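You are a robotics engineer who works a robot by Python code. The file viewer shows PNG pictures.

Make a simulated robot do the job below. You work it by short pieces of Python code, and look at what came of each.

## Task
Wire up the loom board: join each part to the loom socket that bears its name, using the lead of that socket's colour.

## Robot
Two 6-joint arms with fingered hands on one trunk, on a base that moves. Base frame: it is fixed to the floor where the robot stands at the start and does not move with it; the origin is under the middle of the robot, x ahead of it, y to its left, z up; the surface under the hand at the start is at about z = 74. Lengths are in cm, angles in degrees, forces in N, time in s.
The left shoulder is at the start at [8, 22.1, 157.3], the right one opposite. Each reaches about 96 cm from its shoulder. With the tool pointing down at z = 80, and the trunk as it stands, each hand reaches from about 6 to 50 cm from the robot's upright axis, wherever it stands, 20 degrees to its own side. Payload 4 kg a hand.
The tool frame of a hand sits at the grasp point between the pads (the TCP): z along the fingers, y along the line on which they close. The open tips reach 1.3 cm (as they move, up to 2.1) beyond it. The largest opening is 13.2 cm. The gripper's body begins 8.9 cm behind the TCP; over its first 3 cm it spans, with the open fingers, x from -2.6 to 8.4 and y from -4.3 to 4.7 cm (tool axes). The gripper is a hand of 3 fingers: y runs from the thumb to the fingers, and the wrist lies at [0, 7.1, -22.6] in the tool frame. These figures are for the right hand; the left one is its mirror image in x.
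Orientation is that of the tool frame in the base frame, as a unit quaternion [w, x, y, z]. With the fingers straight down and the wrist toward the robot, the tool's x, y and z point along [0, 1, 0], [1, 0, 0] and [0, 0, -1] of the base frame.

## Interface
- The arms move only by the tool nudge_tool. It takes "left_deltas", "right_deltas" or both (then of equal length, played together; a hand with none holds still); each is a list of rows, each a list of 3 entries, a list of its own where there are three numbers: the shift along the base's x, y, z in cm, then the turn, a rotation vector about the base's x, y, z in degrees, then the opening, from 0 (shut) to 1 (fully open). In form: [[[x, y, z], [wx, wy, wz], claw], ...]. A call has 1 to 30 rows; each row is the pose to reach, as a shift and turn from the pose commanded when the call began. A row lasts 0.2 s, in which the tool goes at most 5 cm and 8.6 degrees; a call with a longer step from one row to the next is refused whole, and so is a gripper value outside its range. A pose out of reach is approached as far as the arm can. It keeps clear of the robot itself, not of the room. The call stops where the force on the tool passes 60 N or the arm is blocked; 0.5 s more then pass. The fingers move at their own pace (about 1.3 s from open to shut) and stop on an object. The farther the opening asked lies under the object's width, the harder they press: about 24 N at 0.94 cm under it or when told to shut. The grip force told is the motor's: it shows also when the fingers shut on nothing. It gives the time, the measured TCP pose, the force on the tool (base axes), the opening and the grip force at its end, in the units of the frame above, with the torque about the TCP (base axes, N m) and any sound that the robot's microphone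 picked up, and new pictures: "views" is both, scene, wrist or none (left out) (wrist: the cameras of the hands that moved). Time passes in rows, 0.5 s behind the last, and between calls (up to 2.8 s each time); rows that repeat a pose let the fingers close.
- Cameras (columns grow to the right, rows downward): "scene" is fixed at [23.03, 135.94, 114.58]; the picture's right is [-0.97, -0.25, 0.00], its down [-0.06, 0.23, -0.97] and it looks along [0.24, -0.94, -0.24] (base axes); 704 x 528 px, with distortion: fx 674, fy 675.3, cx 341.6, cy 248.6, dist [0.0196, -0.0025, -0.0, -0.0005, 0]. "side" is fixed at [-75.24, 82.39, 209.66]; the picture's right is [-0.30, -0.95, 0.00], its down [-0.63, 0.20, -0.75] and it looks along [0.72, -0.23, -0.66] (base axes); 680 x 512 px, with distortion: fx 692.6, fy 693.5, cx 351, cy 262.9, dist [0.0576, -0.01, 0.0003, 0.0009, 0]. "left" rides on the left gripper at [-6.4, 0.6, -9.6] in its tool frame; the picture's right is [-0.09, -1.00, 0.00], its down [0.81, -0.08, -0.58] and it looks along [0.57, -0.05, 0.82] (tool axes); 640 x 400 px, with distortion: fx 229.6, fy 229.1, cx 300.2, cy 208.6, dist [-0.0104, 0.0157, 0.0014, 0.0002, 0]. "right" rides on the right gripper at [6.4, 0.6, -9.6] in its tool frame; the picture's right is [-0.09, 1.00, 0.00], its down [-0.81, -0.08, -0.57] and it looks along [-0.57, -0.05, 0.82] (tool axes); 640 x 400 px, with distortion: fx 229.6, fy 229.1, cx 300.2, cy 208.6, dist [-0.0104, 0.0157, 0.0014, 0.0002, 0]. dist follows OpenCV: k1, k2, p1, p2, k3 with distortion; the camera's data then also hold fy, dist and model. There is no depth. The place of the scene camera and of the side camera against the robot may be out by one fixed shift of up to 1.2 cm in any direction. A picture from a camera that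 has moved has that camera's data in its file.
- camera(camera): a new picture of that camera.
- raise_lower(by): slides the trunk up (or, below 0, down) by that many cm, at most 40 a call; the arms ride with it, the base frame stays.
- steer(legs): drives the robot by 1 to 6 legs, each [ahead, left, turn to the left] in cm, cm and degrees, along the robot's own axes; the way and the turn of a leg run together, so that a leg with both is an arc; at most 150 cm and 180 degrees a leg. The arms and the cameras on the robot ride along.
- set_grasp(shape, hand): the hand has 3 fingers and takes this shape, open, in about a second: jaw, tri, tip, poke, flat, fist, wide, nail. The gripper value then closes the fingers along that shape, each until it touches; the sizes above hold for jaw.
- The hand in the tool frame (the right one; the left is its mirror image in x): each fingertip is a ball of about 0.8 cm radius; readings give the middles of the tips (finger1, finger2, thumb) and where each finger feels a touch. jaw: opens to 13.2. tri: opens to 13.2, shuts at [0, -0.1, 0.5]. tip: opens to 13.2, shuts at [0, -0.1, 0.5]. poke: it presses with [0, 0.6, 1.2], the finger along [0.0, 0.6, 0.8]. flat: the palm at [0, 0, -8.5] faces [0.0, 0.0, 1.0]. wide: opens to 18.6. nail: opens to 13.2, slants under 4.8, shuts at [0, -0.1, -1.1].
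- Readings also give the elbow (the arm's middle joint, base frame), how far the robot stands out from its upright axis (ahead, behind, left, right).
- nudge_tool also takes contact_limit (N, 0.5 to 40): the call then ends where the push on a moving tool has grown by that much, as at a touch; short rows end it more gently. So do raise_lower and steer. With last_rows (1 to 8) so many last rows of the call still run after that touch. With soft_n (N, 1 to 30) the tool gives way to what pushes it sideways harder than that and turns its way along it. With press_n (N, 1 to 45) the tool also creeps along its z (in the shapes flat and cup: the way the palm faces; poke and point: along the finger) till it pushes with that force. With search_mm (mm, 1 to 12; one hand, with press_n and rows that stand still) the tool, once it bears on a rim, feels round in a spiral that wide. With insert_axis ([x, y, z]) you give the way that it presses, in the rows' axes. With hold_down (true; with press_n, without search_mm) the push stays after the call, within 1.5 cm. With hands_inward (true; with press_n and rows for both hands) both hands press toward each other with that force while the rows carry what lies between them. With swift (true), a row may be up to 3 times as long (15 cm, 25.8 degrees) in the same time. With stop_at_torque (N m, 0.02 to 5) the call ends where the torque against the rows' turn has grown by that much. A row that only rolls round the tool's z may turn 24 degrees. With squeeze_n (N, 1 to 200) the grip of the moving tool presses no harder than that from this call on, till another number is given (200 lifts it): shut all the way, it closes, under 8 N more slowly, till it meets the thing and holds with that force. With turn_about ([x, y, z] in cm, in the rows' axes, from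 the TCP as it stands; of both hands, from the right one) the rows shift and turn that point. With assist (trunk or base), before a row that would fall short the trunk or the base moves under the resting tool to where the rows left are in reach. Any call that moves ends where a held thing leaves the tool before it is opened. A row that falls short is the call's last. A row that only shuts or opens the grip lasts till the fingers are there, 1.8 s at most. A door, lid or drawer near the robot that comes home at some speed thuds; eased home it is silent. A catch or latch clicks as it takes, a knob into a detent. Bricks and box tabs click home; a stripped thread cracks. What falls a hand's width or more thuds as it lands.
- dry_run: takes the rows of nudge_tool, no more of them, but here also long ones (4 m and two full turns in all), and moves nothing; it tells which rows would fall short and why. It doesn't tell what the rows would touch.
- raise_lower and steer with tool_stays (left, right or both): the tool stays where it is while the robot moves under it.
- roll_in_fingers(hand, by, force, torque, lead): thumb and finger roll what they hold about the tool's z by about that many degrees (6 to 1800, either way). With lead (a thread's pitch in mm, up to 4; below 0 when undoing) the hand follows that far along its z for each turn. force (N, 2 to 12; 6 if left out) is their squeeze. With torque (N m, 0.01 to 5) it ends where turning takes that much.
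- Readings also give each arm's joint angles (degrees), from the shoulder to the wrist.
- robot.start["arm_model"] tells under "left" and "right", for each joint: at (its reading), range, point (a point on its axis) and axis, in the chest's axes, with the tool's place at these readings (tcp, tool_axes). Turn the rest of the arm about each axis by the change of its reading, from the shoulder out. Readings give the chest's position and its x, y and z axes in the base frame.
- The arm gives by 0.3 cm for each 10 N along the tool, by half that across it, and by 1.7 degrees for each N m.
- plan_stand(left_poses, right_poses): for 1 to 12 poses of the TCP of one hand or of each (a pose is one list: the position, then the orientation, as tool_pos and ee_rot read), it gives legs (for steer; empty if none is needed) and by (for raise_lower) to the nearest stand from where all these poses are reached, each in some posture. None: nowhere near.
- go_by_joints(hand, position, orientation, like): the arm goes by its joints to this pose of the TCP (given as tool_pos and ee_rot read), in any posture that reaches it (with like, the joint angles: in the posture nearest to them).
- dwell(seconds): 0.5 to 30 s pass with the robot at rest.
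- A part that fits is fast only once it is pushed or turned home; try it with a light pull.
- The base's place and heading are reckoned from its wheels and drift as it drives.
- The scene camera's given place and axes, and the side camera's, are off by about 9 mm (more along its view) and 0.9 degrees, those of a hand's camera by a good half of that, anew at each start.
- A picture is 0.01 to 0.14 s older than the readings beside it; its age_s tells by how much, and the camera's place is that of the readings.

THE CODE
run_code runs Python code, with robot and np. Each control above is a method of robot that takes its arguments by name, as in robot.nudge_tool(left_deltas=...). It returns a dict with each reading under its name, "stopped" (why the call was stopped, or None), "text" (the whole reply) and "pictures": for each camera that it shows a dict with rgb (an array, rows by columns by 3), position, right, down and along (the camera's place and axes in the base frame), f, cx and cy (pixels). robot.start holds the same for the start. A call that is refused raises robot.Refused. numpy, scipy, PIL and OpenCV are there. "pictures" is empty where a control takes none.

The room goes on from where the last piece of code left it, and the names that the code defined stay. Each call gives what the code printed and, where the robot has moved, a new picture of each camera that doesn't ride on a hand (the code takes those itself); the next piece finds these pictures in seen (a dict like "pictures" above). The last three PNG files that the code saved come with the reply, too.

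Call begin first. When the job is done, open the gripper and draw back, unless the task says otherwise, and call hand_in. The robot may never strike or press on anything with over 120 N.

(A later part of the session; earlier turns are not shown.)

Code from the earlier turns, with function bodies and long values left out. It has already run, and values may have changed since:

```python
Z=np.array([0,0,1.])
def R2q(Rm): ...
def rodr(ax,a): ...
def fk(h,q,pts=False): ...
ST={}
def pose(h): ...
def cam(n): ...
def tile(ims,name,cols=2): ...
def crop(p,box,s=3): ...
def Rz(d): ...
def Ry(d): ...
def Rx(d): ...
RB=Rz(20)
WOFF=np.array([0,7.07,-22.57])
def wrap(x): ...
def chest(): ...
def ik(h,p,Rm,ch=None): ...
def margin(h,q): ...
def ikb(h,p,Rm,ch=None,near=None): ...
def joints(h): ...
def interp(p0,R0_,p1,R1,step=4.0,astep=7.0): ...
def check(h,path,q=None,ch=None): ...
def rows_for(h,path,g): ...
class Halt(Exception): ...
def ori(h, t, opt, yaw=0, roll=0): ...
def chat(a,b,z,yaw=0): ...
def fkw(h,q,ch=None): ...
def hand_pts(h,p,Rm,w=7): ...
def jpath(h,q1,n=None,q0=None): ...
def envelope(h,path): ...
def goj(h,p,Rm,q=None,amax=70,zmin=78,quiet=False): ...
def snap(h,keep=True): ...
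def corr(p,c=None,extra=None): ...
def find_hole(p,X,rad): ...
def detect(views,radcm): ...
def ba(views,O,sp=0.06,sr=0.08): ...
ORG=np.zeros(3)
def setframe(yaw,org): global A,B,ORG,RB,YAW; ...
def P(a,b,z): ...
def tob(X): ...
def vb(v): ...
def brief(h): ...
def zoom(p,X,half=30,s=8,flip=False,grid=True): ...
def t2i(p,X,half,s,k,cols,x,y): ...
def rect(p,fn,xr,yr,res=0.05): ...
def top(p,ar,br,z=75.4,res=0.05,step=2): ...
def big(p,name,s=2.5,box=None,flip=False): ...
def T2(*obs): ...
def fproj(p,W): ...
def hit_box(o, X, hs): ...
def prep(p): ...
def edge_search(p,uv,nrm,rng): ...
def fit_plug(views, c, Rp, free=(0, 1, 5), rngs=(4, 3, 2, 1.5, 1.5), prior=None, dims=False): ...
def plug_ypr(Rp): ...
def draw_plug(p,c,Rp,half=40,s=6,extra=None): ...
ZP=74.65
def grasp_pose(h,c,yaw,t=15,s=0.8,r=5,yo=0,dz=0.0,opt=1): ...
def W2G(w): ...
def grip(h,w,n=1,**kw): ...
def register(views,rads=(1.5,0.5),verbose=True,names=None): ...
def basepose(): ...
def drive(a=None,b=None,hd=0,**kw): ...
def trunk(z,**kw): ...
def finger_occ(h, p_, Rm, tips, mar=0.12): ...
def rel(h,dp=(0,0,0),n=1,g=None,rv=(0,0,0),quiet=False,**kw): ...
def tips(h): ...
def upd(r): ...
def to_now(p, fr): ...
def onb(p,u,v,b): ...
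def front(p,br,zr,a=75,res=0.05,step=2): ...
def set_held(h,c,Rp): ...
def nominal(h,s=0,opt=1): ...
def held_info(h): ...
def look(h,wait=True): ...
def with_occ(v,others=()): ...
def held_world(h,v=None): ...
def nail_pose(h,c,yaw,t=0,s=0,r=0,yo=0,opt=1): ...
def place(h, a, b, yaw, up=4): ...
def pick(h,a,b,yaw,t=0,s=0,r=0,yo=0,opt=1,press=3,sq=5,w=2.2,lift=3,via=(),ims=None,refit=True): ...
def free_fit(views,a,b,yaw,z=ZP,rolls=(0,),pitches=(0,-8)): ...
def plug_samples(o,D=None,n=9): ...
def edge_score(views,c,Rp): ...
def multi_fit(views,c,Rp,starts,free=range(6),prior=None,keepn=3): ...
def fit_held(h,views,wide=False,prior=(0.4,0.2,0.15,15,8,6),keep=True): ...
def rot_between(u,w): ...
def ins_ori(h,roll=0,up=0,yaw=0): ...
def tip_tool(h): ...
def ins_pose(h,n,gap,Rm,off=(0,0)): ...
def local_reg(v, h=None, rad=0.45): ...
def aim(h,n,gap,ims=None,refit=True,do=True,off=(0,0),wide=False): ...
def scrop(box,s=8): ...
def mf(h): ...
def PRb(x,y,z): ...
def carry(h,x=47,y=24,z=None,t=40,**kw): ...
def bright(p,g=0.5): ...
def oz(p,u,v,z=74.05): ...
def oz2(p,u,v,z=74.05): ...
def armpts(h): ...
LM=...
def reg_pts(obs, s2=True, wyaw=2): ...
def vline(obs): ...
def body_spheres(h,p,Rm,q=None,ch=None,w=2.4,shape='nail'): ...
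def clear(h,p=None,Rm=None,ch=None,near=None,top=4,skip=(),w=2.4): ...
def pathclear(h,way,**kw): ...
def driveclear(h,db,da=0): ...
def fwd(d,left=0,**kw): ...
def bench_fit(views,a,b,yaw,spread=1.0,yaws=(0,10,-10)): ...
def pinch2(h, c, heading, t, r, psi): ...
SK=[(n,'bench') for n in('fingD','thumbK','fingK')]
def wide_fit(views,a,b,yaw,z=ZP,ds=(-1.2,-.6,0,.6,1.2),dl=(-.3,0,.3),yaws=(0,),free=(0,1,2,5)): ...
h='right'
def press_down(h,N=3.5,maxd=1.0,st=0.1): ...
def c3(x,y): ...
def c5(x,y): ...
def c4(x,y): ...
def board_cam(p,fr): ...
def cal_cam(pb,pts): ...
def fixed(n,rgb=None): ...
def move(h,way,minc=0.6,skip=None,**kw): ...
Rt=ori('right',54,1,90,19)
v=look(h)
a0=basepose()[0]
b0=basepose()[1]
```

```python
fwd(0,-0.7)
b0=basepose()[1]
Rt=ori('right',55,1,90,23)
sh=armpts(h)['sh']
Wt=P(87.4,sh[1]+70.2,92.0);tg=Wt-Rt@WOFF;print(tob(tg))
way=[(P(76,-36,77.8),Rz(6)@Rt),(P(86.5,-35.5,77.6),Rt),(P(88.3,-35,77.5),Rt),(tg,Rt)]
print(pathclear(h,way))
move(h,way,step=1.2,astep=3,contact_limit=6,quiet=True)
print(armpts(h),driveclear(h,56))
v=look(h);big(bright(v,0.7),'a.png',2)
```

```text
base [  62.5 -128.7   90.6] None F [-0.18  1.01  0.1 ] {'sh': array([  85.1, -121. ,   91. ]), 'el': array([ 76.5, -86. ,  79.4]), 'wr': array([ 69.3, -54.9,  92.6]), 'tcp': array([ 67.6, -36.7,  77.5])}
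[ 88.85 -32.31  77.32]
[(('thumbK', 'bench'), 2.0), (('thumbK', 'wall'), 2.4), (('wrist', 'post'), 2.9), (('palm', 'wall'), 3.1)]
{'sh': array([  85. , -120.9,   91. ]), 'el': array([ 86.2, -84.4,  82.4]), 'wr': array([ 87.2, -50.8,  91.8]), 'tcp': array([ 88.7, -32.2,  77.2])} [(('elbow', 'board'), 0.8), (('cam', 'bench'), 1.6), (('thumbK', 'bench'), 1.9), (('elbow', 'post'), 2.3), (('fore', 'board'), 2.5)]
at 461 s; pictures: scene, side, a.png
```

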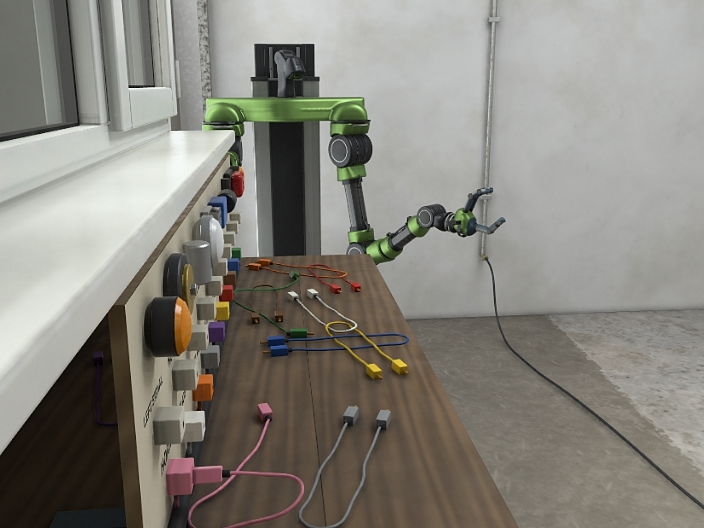

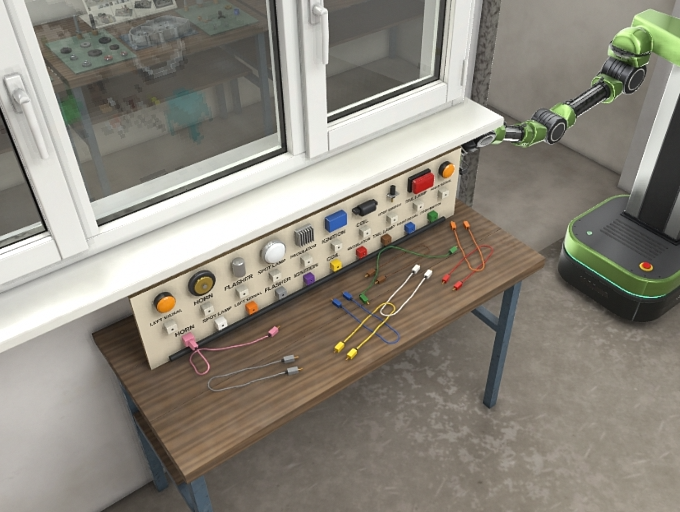

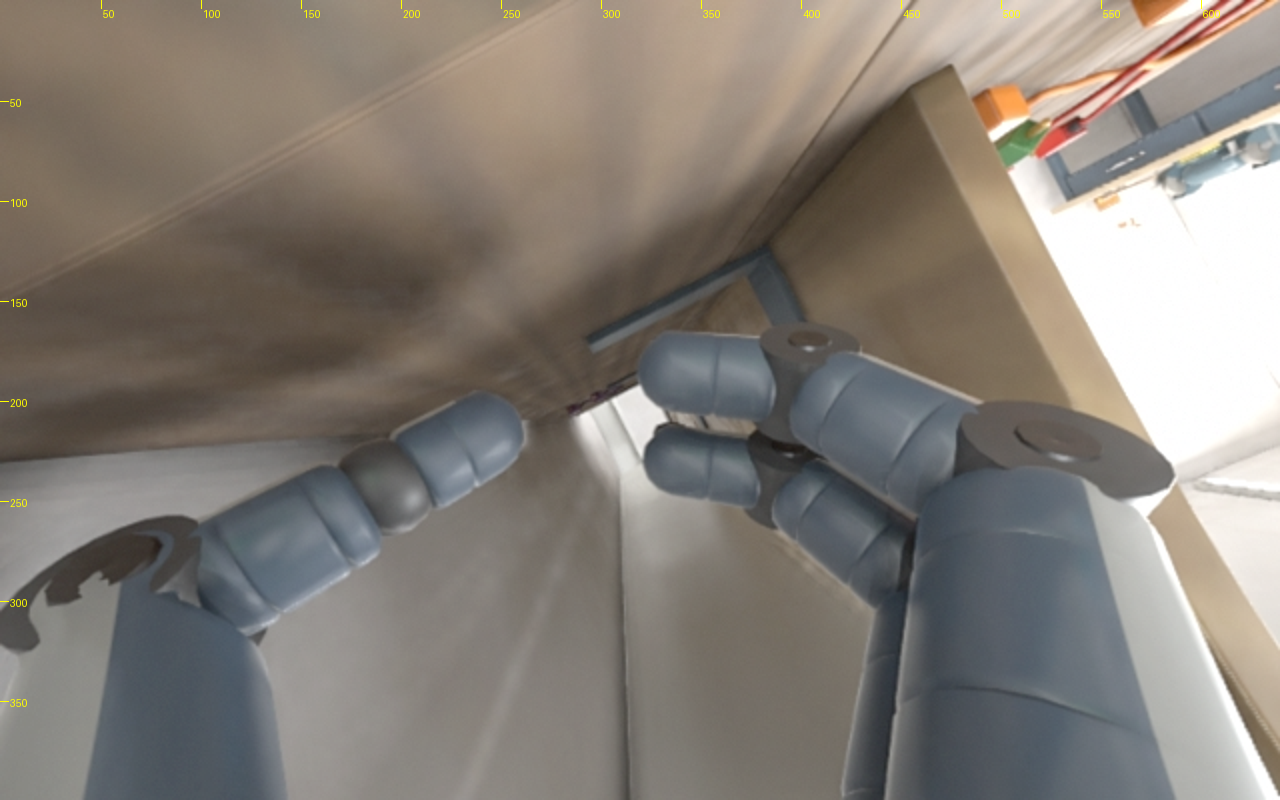

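```python
print(oz2(v,911,86,74.0),oz2(v,951,65,74.0),oz2(v,586,338,74.0),oz2(v,766,246,74.0))
def fwd_to(db,a_sh):
    a0,b0,hd=basepose();d=Rz(-hd)@np.array([a_sh-armpts(h)['sh'][0],db,0]);return fwd(d[0],d[1])
fwd_to(18,85.2);fwd_to(18,85.4)
print(clear(h))
v=look(h);big(bright(v,0.7),'a.png',2);big(cam('side'),'b.png',4,(420,40,680,330))
```

```text
[ 77.46 -30.58  73.94] [ 76.38 -30.55  73.94] [ 87.67 -19.43  73.94] [ 77.58 -19.43  73.94]
base [  63.  -111.6   90.3] None F [-0.1  -0.28  0.2 ] {'sh': array([  85.1, -103.5,   91. ]), 'el': array([ 86.2, -67. ,  82.3]), 'wr': array([ 87.4, -33.3,  92. ]), 'tcp': array([ 88.8, -14.8,  77.4])}
base [ 63.1 -93.9  89.9] None F [0.19 0.25 0.  ] {'sh': array([ 85.4, -86.1,  91.1]), 'el': array([ 86.6, -49.2,  82.3]), 'wr': array([ 87.8, -15.9,  92. ]), 'tcp': array([89.4,  2.6, 77.3])}
[(('cam', 'bench'), 1.7), (('thumbK', 'wall'), 1.9), (('thumbK', 'bench'), 2.0), (('palm', 'wall'), 2.6)]
at 470 s; pictures: scene, side, a.png, b.png
```

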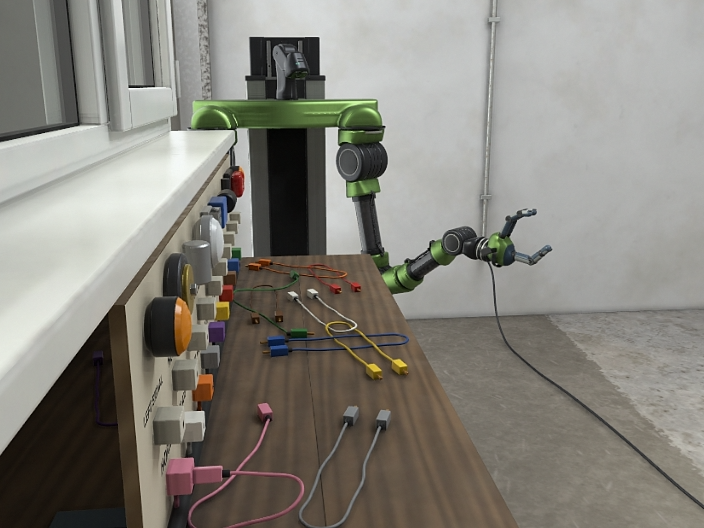

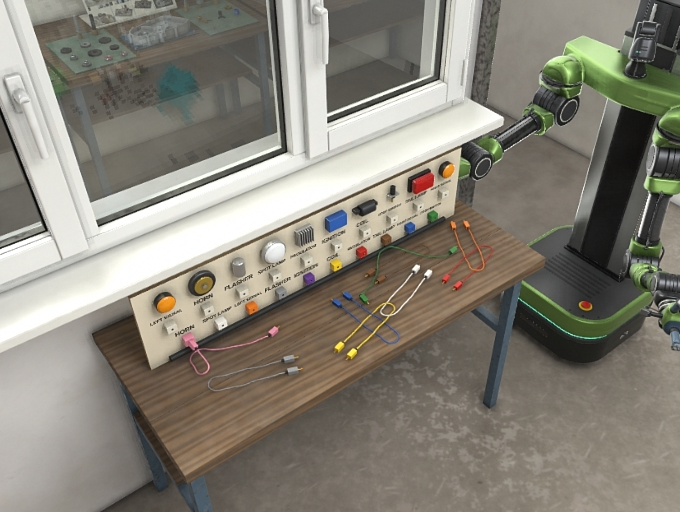

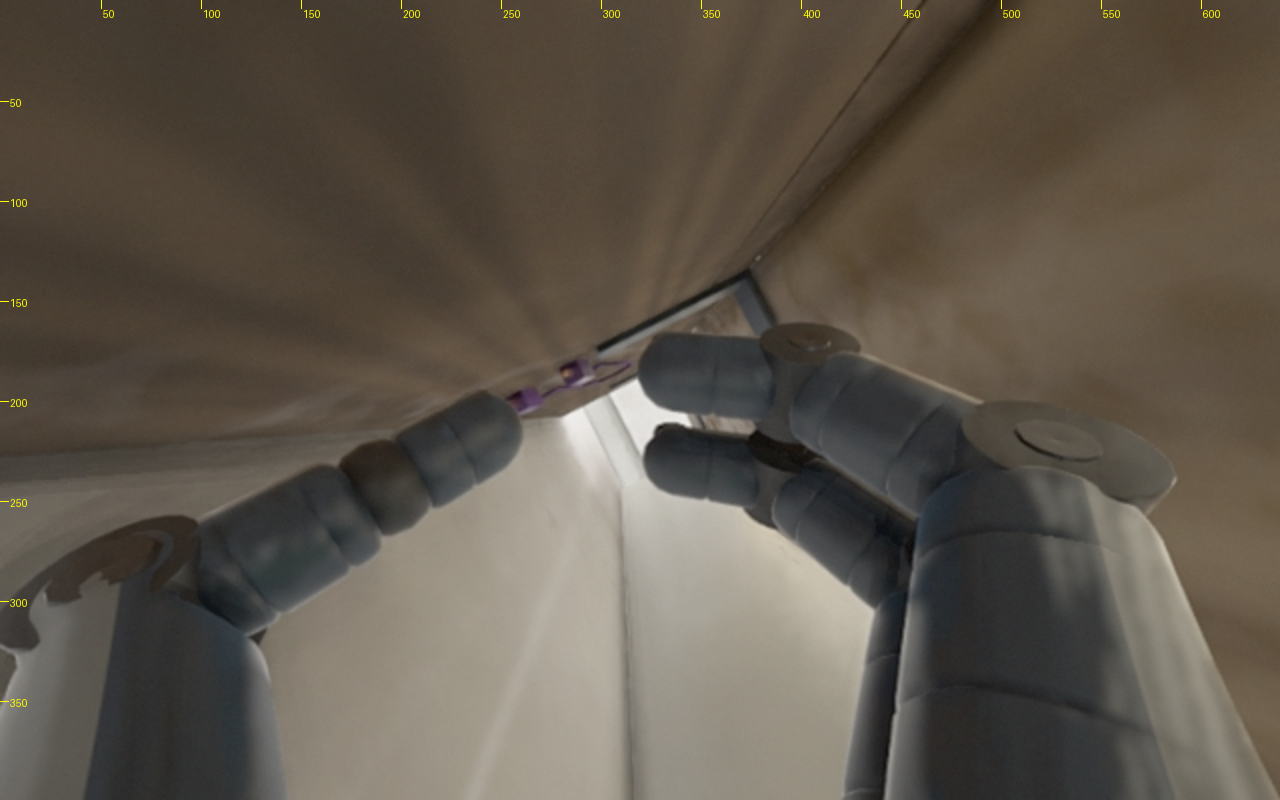

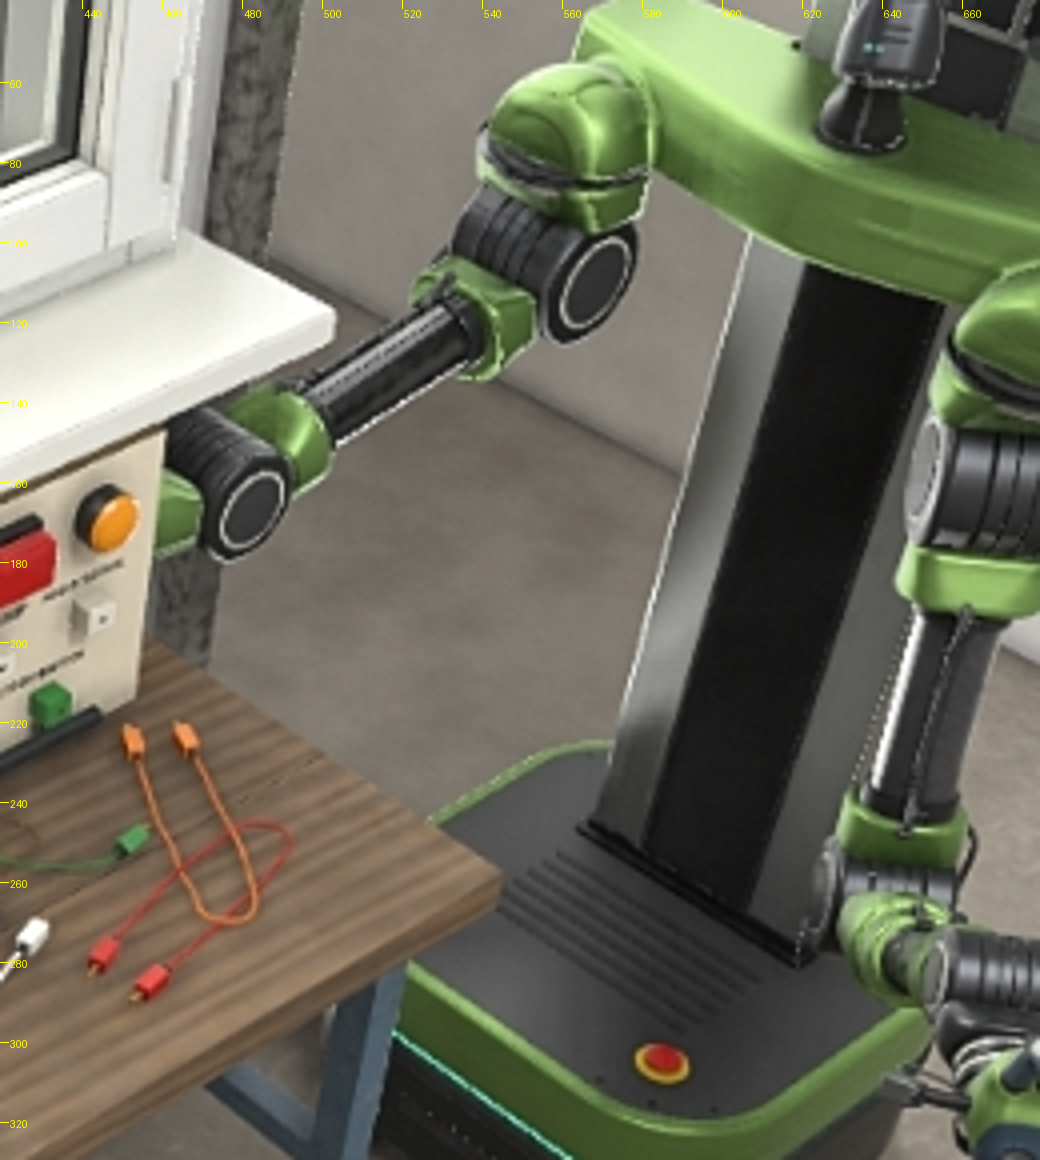

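```python
print(oz2(v,993,0,74.0),oz2(v,750,268,74.0),oz2(v,597,347,74.0),oz2(v,577,372,ZP),oz2(v,526,401,ZP))
setframe(YAW,ORG+RB@np.array([-0.4,0,0]))
print(armpts(h),driveclear(h,13))
fwd_to(13,85.4)
print(clear(h))
v=look(h);vg=with_occ(bright(v,0.6));big(vg,'a.png',4,(200,90,440,260));big(cam('side'),'b.png',4,(420,40,680,330))
```

```text
[77.93  1.96 73.94] [77.92 19.23 73.94] [87.95 19.36 73.94] [89.74 20.47 74.59] [93.64 21.83 74.59]
{'sh': array([ 85.8, -86.1,  91.1]), 'el': array([ 87. , -49.2,  82.3]), 'wr': array([ 88.2, -16. ,  92. ]), 'tcp': array([89.8,  2.6, 77.4])} [(('thumbK', 'wall'), 1.5), (('cam', 'bench'), 1.7), (('thumbK', 'bench'), 2.0), (('palm', 'wall'), 2.2)]
base [ 63.3 -81.1  90.3] None F [ 0.22 -0.29 -0.9 ] {'sh': array([ 85.3, -73.4,  91.1]), 'el': array([ 86.3, -36.5,  82.4]), 'wr': array([87.7, -3.1, 91.9]), 'tcp': array([89.2, 15.4, 77.3])}
[(('cam', 'bench'), 1.6), (('thumbK', 'bench'), 2.0), (('thumbK', 'wall'), 2.0), (('wrist', 'sill'), 2.7)]
at 474 s; pictures: scene, side, a.png, b.png
```

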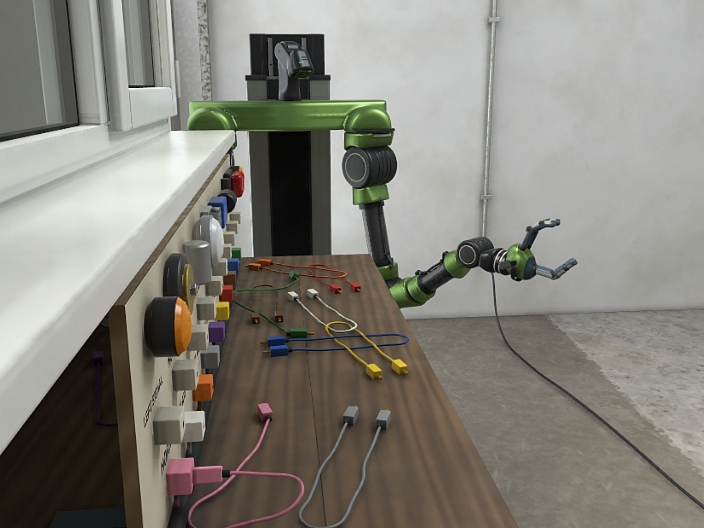

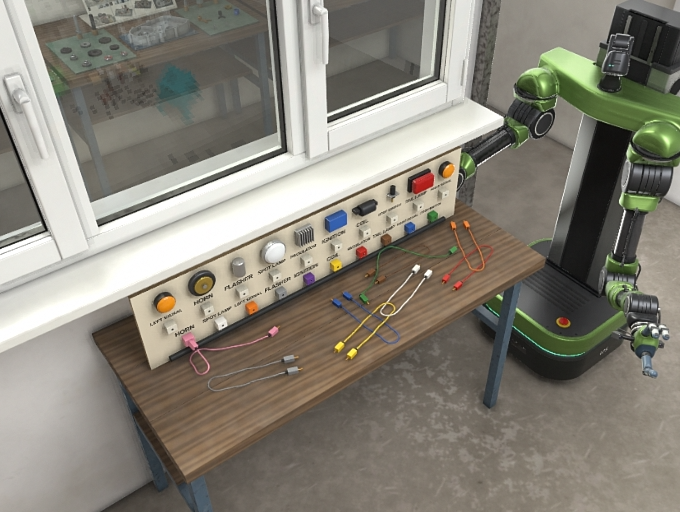

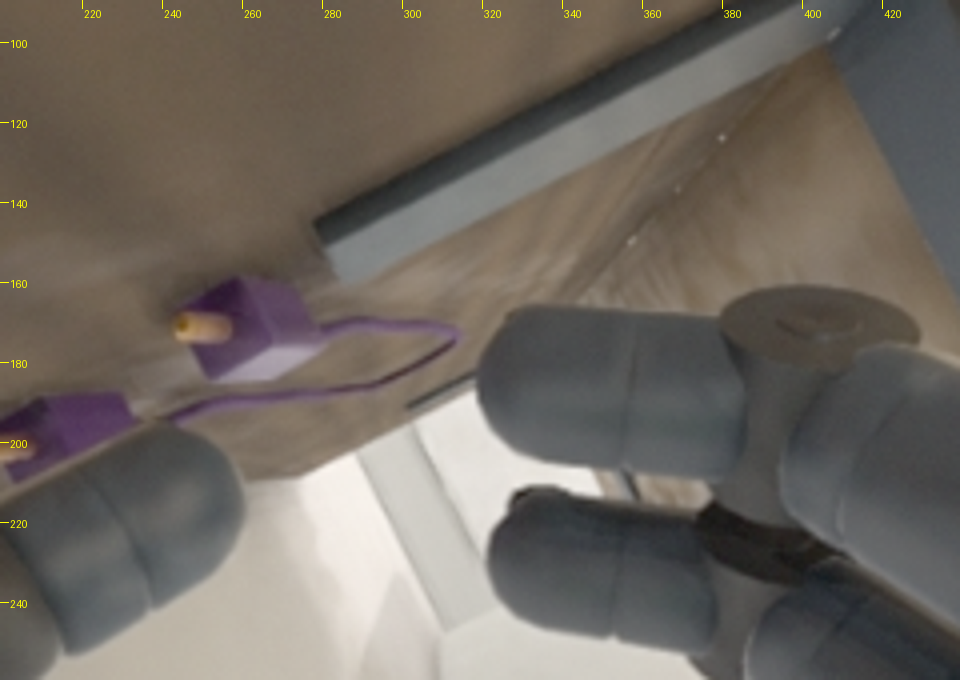

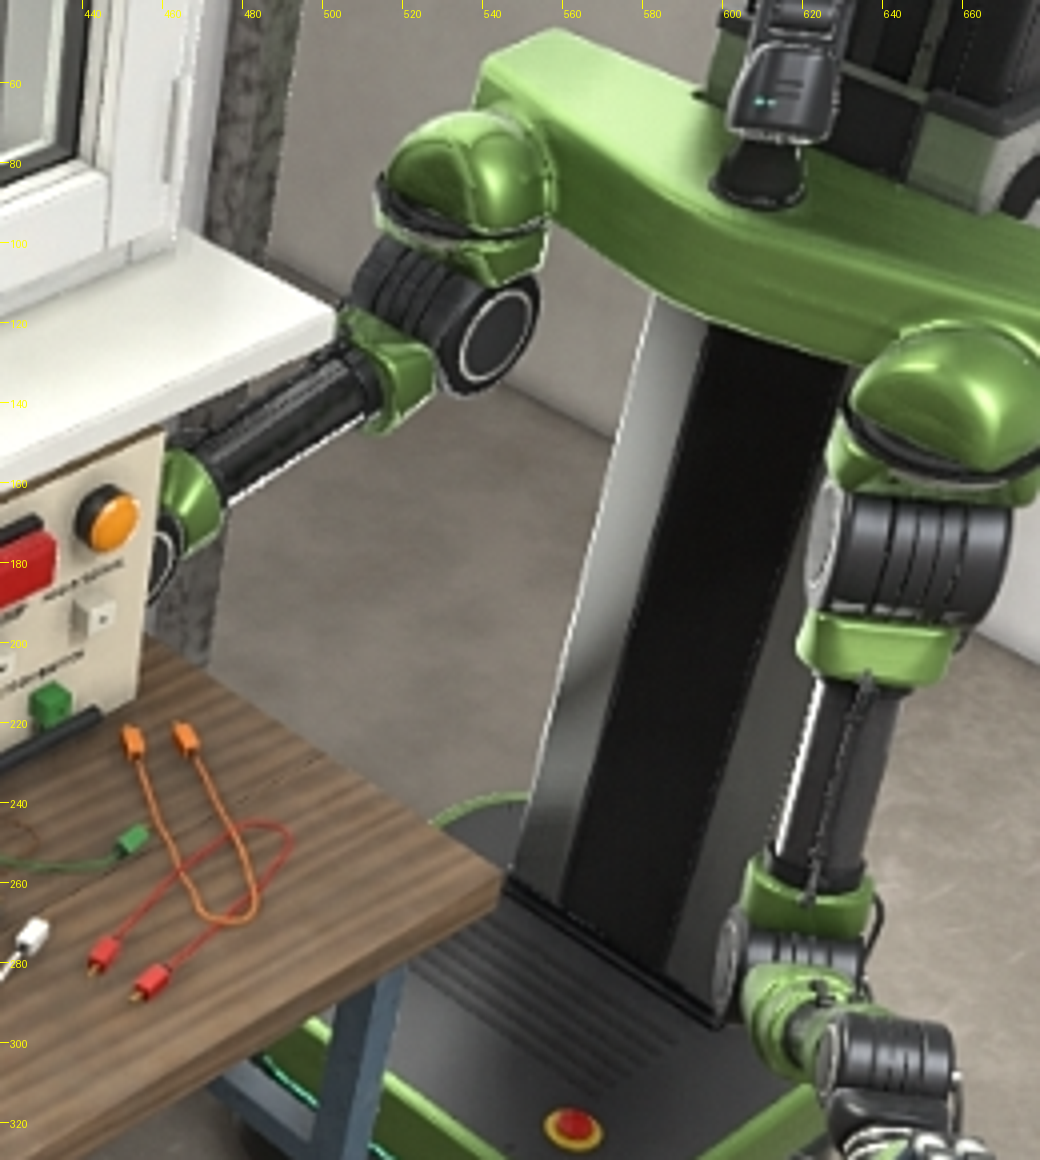

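```python
g1=oz(v,264,172,ZP);print(g1,'bracket',oz(v,277.8,144.5,74.0),oz(v,380,90,74.0),oz(v,285,160,74.4),oz(v,280.5,150.5,74.4))
f1=wide_fit([vg],g1[0],g1[1],-72,yaws=(-6,6))
g2=oz(v,215,199,ZP);f2=wide_fit([vg],g2[0],g2[1],-72,yaws=(-6,6))
tile([draw_plug(vg,f['c'],f['R'],40,7) for f in(f1,f2)],'a.png')
```

```text
[90.18 20.25 74.59] bracket [88.49 18.3  73.94] [81.9  18.05 73.94] [88.55 21.05 74.34] [88.51 18.27 74.34]
  fit [90.16 19.66 74.75] [-77.87  -0.     0.  ] 0.757
  fit [94.45 21.81 74.43] [-74.85  -0.     0.  ] 0.66
at 474 s; pictures: a.png
```

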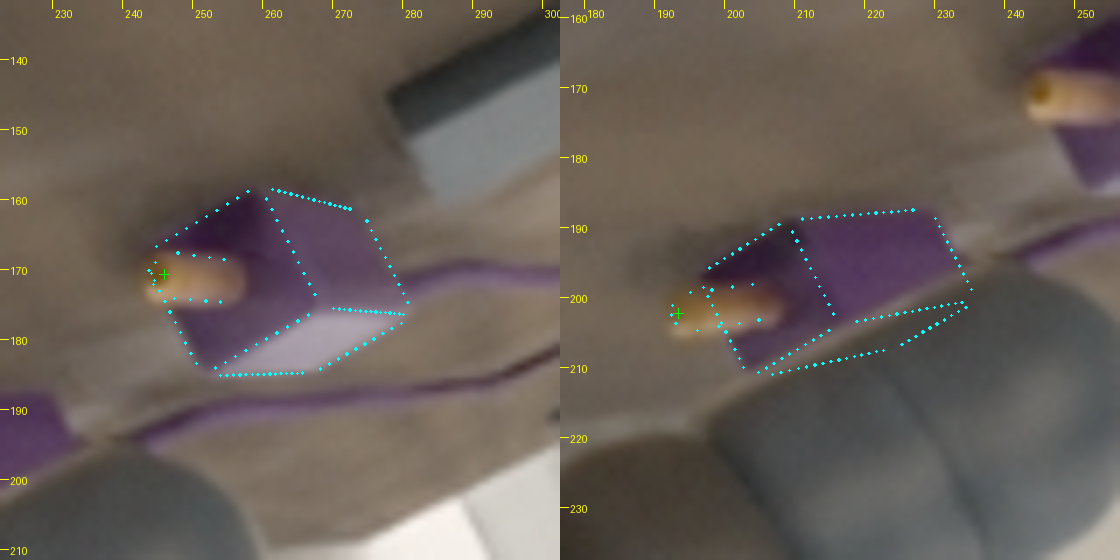

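```python
cp_=P(90.2,19.9,ZP)
grip(h,0,2,squeeze_n=5);tips(h)
Ft=np.array(ST['right_fingertips'][0]);Rd=ori('right',50,1,90,10)
pd=cp_+(0.6+0.78)*Z-Rd@Ft;print(tob(pd),tob(pd+Rd@WOFF),[tob(pd+Rd@np.array(t_)) for t_ in ST['right_fingertips']])
need=tob(pd+Rd@WOFF)[1]-armpts(h)['wr'][1];print(need,driveclear(h,need))
fwd_to(need-0.2,85.5)
print(pathclear(h,[(pd+0.8*Z,Rd)],skip=SK),ikb(h,pd,Rd,near=joints(h)))
move(h,(pd+0.8*Z,Rd),step=0.6,astep=2,contact_limit=4)
v=look(h);vg=with_occ(bright(v,0.6));f1=wide_fit([vg],90.2,19.9,-78);big(vg,'a.png',4,(160,60,440,280))
```

```text
tips [[1.2, 0.5, -1.09], [-1.23, 0.47, -1.05], [0.03, -0.41, -1.32]] touch None w 0.0 gf 4.9
[90.73 21.51 76.16] [86.29  4.22 91.67] [array([90.2 , 19.9 , 76.03]), array([90.55, 21.49, 77.83]), array([91.28, 20.48, 76.9 ])]
7.416710493428199 [(('elbow', 'board'), 1.3), (('cam', 'bench'), 1.6), (('thumbK', 'bench'), 2.0), (('thumbK', 'wall'), 2.0), (('wrist', 'sill'), 2.7)]
base [ 63.3 -74.1  90.2] None F [-1.17 -0.33  0.3 ] {'sh': array([ 85.4, -66.3,  91.1]), 'el': array([ 86.6, -29.6,  82.7]), 'wr': array([87.9,  3.7, 91.8]), 'tcp': array([89.4, 22.2, 77.2])}
[(('elbow', 'board'), 0.6), (('thumbK', 'wall'), 0.6), (('cam', 'bench'), 1.9), (('fore', 'board'), 2.0)] (array([  1.  ,  73.31,   0.  ,  36.07, -35.44, -68.62, -66.89]), np.float64(22.07175961346813))
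right t 479.9 pos [90.7  21.54 77.13] F [ 0.1   0.28 -0.2 ] w 0.0 gf 4.9 q [1.2, 72.8, 0.0, 38.9, -34.6, -70.2, -68.6] stopped None
  fit [90.23 19.64 74.71] [-77.4  -0.    0. ] 0.64
at 481 s; pictures: scene, side, a.png
```

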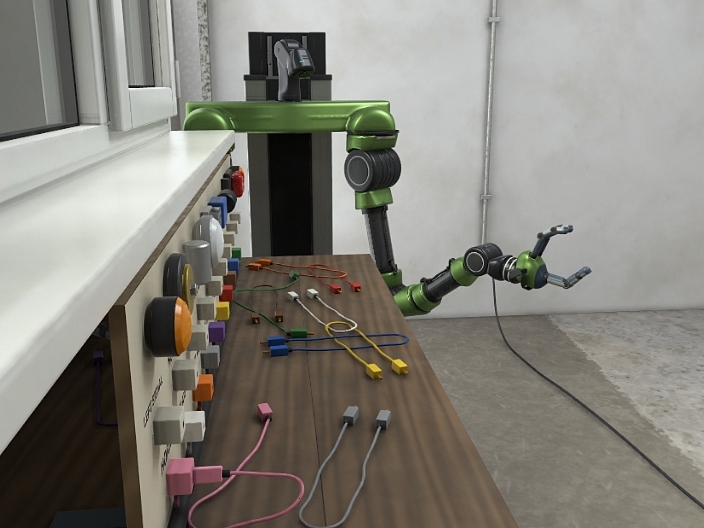

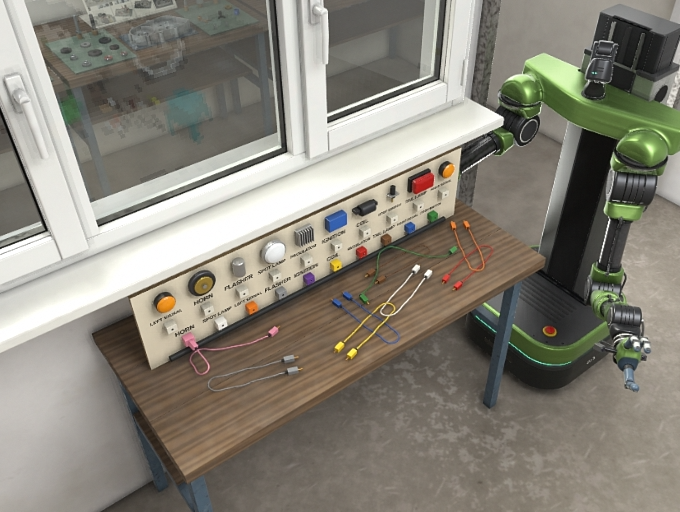

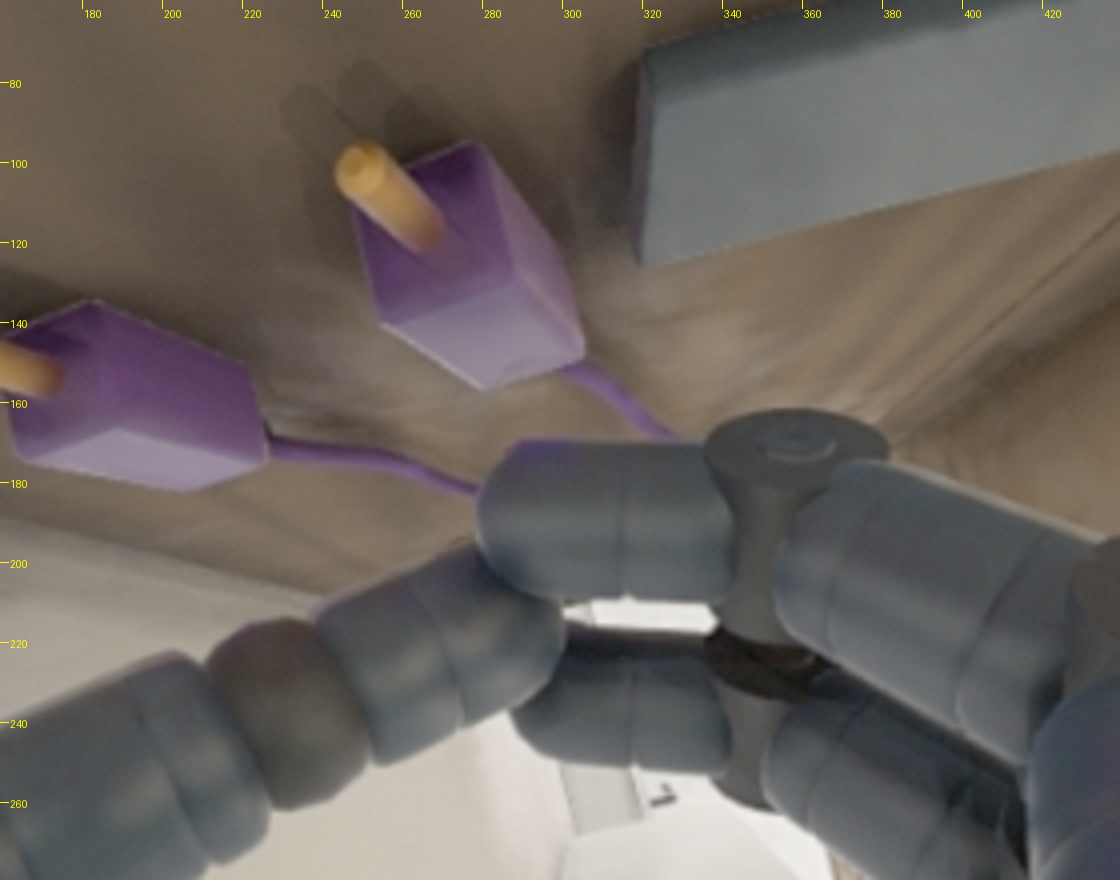

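```python
fc=v['tp']+v['tR']@Ft;d=vb(f1['c']+0.25*f1['R'][:,0]-fc);print(d)
rel(h,(d[0]+0.15,d[1],-0.5),3,quiet=True,contact_limit=3)
press_down(h,1.6,1.2,0.08)
fwd(-5.5)
upd(robot.dwell(seconds=0.5));print(mf(h));tips(h)
v=look(h);vg=with_occ(bright(v,0.6));big(vg,'a.png',4,(160,60,440,280))
```

```text
[ 0.21 -0.56 -2.27]
  down to [91.12 21.02 76.27] [-0.21  0.51  2.01]
   tips [[1.22, 0.39, -1.24], [-1.23, 0.47, -1.05], [0.03, -0.41, -1.32]] touch [[1.34, -0.1, -0.71], None, None] w 0.0 gf 5.4
base [ 63.4 -79.7  90.4] None F [-0.57 -0.12 -0.3 ] {'sh': array([ 85.6, -71.9,  91.1]), 'el': array([ 86.1, -34.8,  81.9]), 'wr': array([86.7, -1.8, 91.5]), 'tcp': array([91.1, 15.5, 76. ])}
[ 0.11  0.24 -0.11]
   tips [[1.22, 0.39, -1.24], [-1.23, 0.47, -1.05], [0.03, -0.41, -1.32]] touch None w 0.0 gf 4.8
at 495 s; pictures: scene, side, a.png
```

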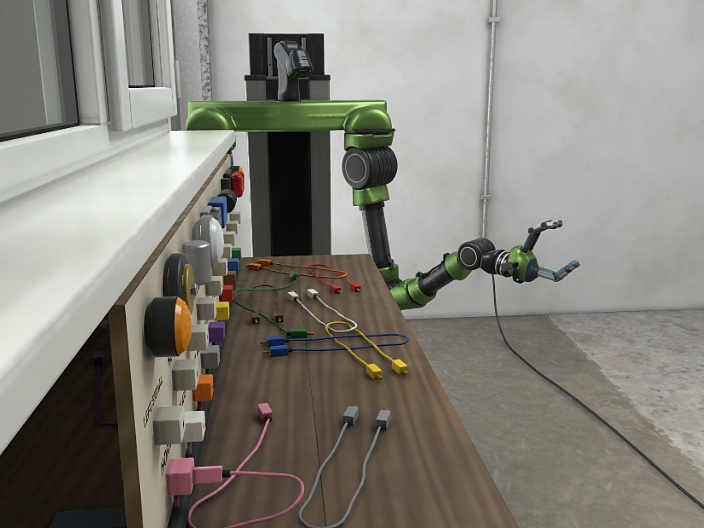

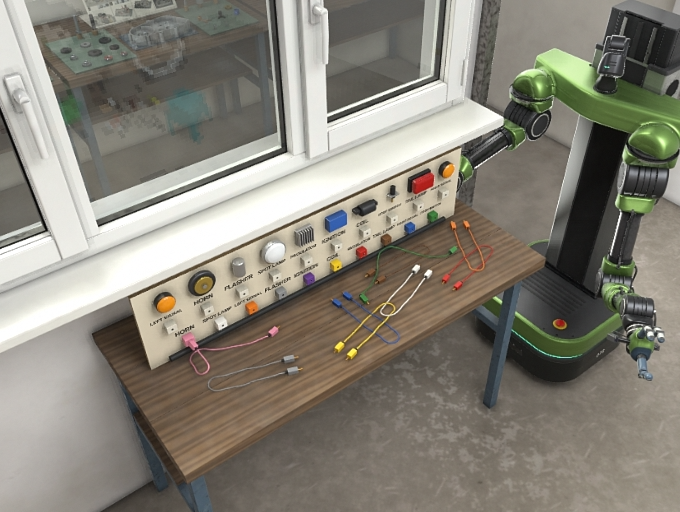

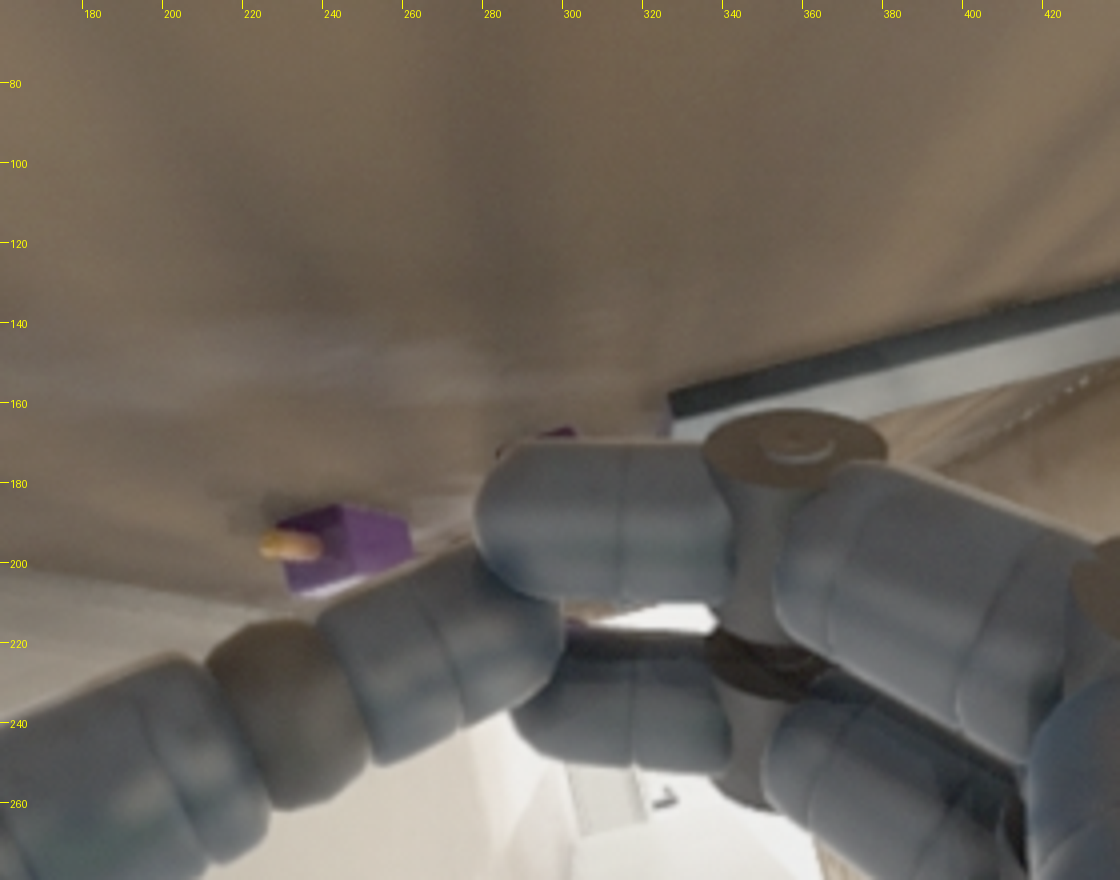

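```python
p0=tob(pose(h)[0]);move(h,(P(89.6,p0[1]+0.6,77.3),ori('right',52,1,90,20)),step=0.5,astep=2,contact_limit=4,quiet=True)
grip(h,2.2)
v=look(h);vg=with_occ(bright(v,0.6));big(vg,'a.png',4,(160,60,440,280))
f1=wide_fit([vg],90.2,19.7,-78,yaws=(-8,0,8));f2=wide_fit([vg],94.2,21,-78,yaws=(-6,6))
tile([draw_plug(vg,f['c'],f['R'],40,7) for f in(f1,f2)],'b.png')
```

```text
fit [90.38 19.49 74.82] [-77.67  -0.     0.  ] 0.72
  fit [94.19 20.47 74.83] [-78.17  -0.     0.  ] 0.675
at 500 s; pictures: scene, side, a.png, b.png
```

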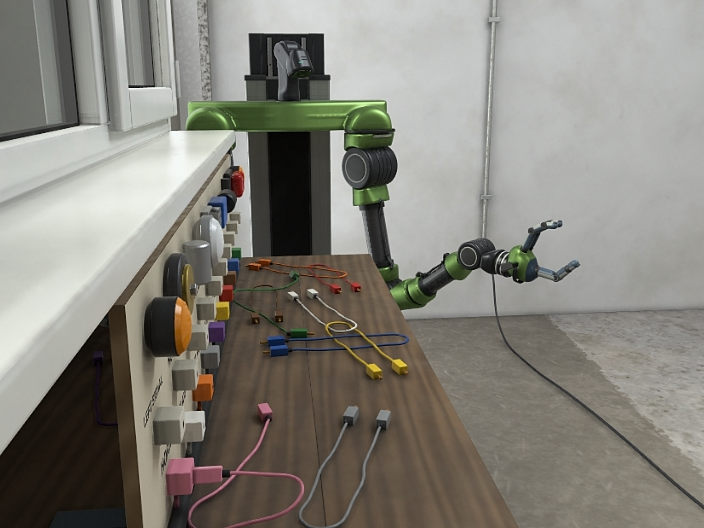

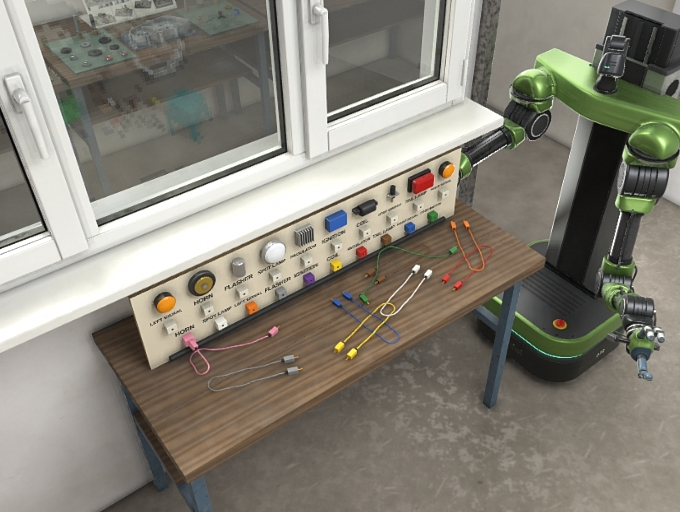

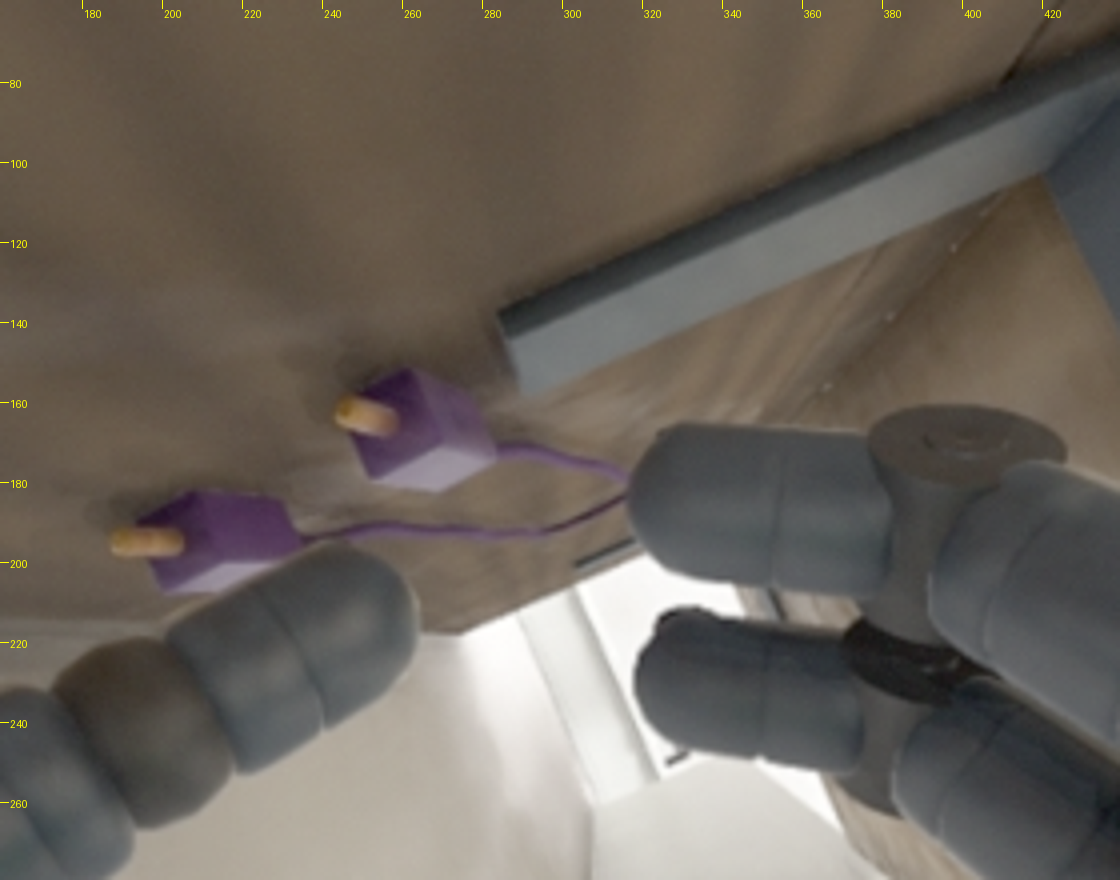

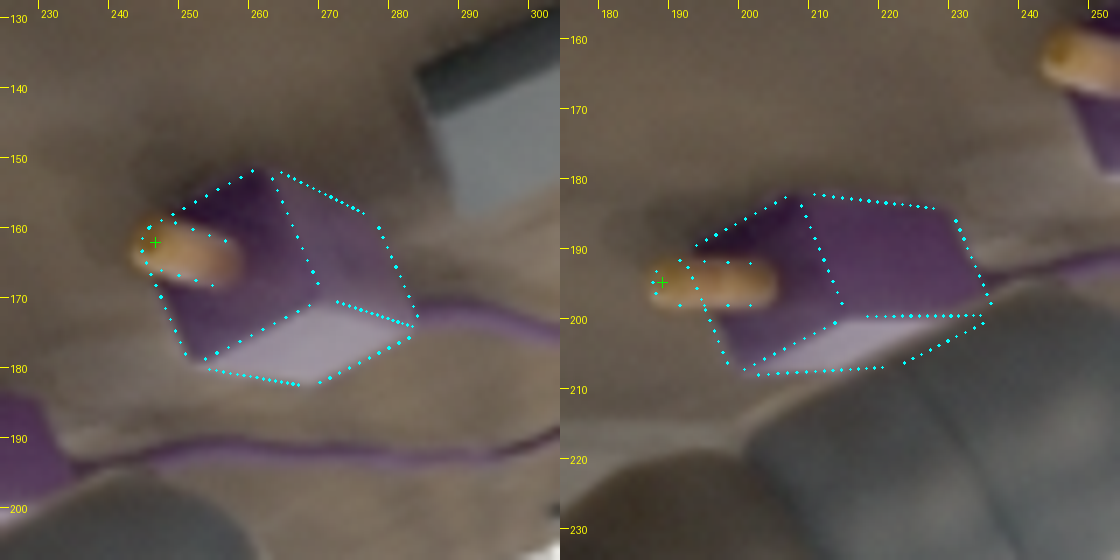

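```python
cpl=P(90.4,19.9,ZP);hdg=102.3;u=RB@Rz(hdg)[:,0]
T_,R_,PS=43,15,9
p_,Rm=pinch2('right',cpl+0.2*u,hdg,T_,R_,PS)
far=p_+3.0*u
trunk(92.5)
p0=tob(pose(h)[0]);move(h,(P(89.4,p0[1],77.3),None),step=0.5,contact_limit=4,quiet=True)
need=tob(far+Rm@WOFF)[1]-armpts(h)['wr'][1]-0.6;print(need,driveclear(h,need))
fwd_to(need,85.3)
print(pathclear(h,[(far+0.9*Z,Rm),(far+0.3*Z,Rm)],skip=SK),ikb(h,far+0.3*Z,Rm,near=joints(h)))
```

```text
closed F,T in plug axes [-0.22  1.23  0.36] [ 0.22 -1.23  0.65] open [-0.09  2.04  0.58] [ 0.09 -2.04  0.43]
9.624051612110593 [(('elbow', 'board'), 1.3), (('shoulder', 'post'), 1.6), (('yaw', 'post'), 1.6), (('thumbK', 'wall'), 1.8), (('wrist', 'sill'), 1.8)]
base [ 63.3 -70.8  89.9] None F [-1.01  0.46  0.2 ] {'sh': array([ 85.4, -62.4,  92.4]), 'el': array([ 86.2, -25.6,  83.7]), 'wr': array([87.5,  7.8, 92.8]), 'tcp': array([89.3, 25.6, 77.3])}
[(('wrist', 'sill'), 1.2), (('elbow', 'board'), 1.3), (('thumbK', 'wall'), 1.5), (('shoulder', 'post'), 1.8)] (array([  2.19,  75.74,   0.  ,  30.66, -26.97, -69.91, -73.15]), np.float64(16.655636274000564))
at 505 s; pictures: scene, side
```

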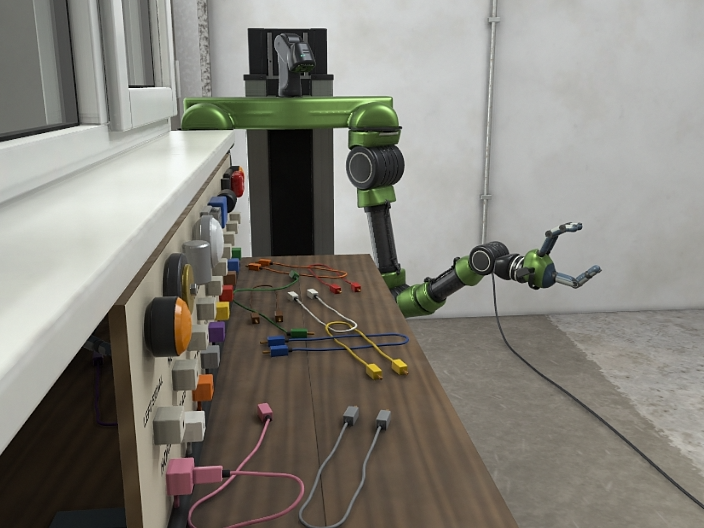

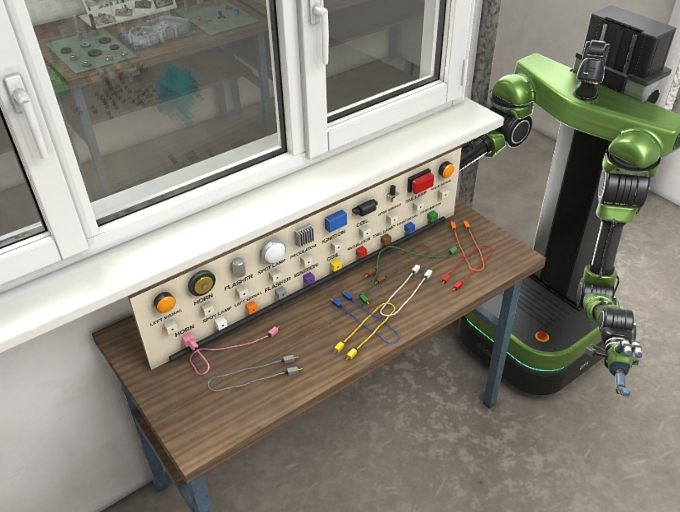

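```python
move(h,[(far+1.0*Z,Rm)],step=0.5,astep=2,contact_limit=4)
v=look(h);vg=with_occ(bright(v,0.6))
f1=wide_fit([vg],90.4,19.7,-78,yaws=(-4,4));big(vg,'a.png',2)
tile([draw_plug(vg,f1['c'],f1['R'],70,5)],'b.png',1);print(tob(v['tp']),armpts(h))
```

```text
right t 507.3 pos [89.48 24.23 75.71] F [ 0.76  0.05 -0.1 ] w 2.14 gf 0.1 q [2.4, 74.9, 0.0, 34.0, -26.6, -72.2, -74.5] stopped None
  fit [90.23 19.64 74.56] [-76.78  -0.     0.  ] 0.45
[89.24 24.22 75.83] {'sh': array([ 85.4, -62.4,  92.4]), 'el': array([ 86.5, -25.1,  86. ]), 'wr': array([87.7,  8.8, 93.5]), 'tcp': array([89.5, 24.2, 75.7])}
at 508 s; pictures: scene, side, a.png, b.png
```

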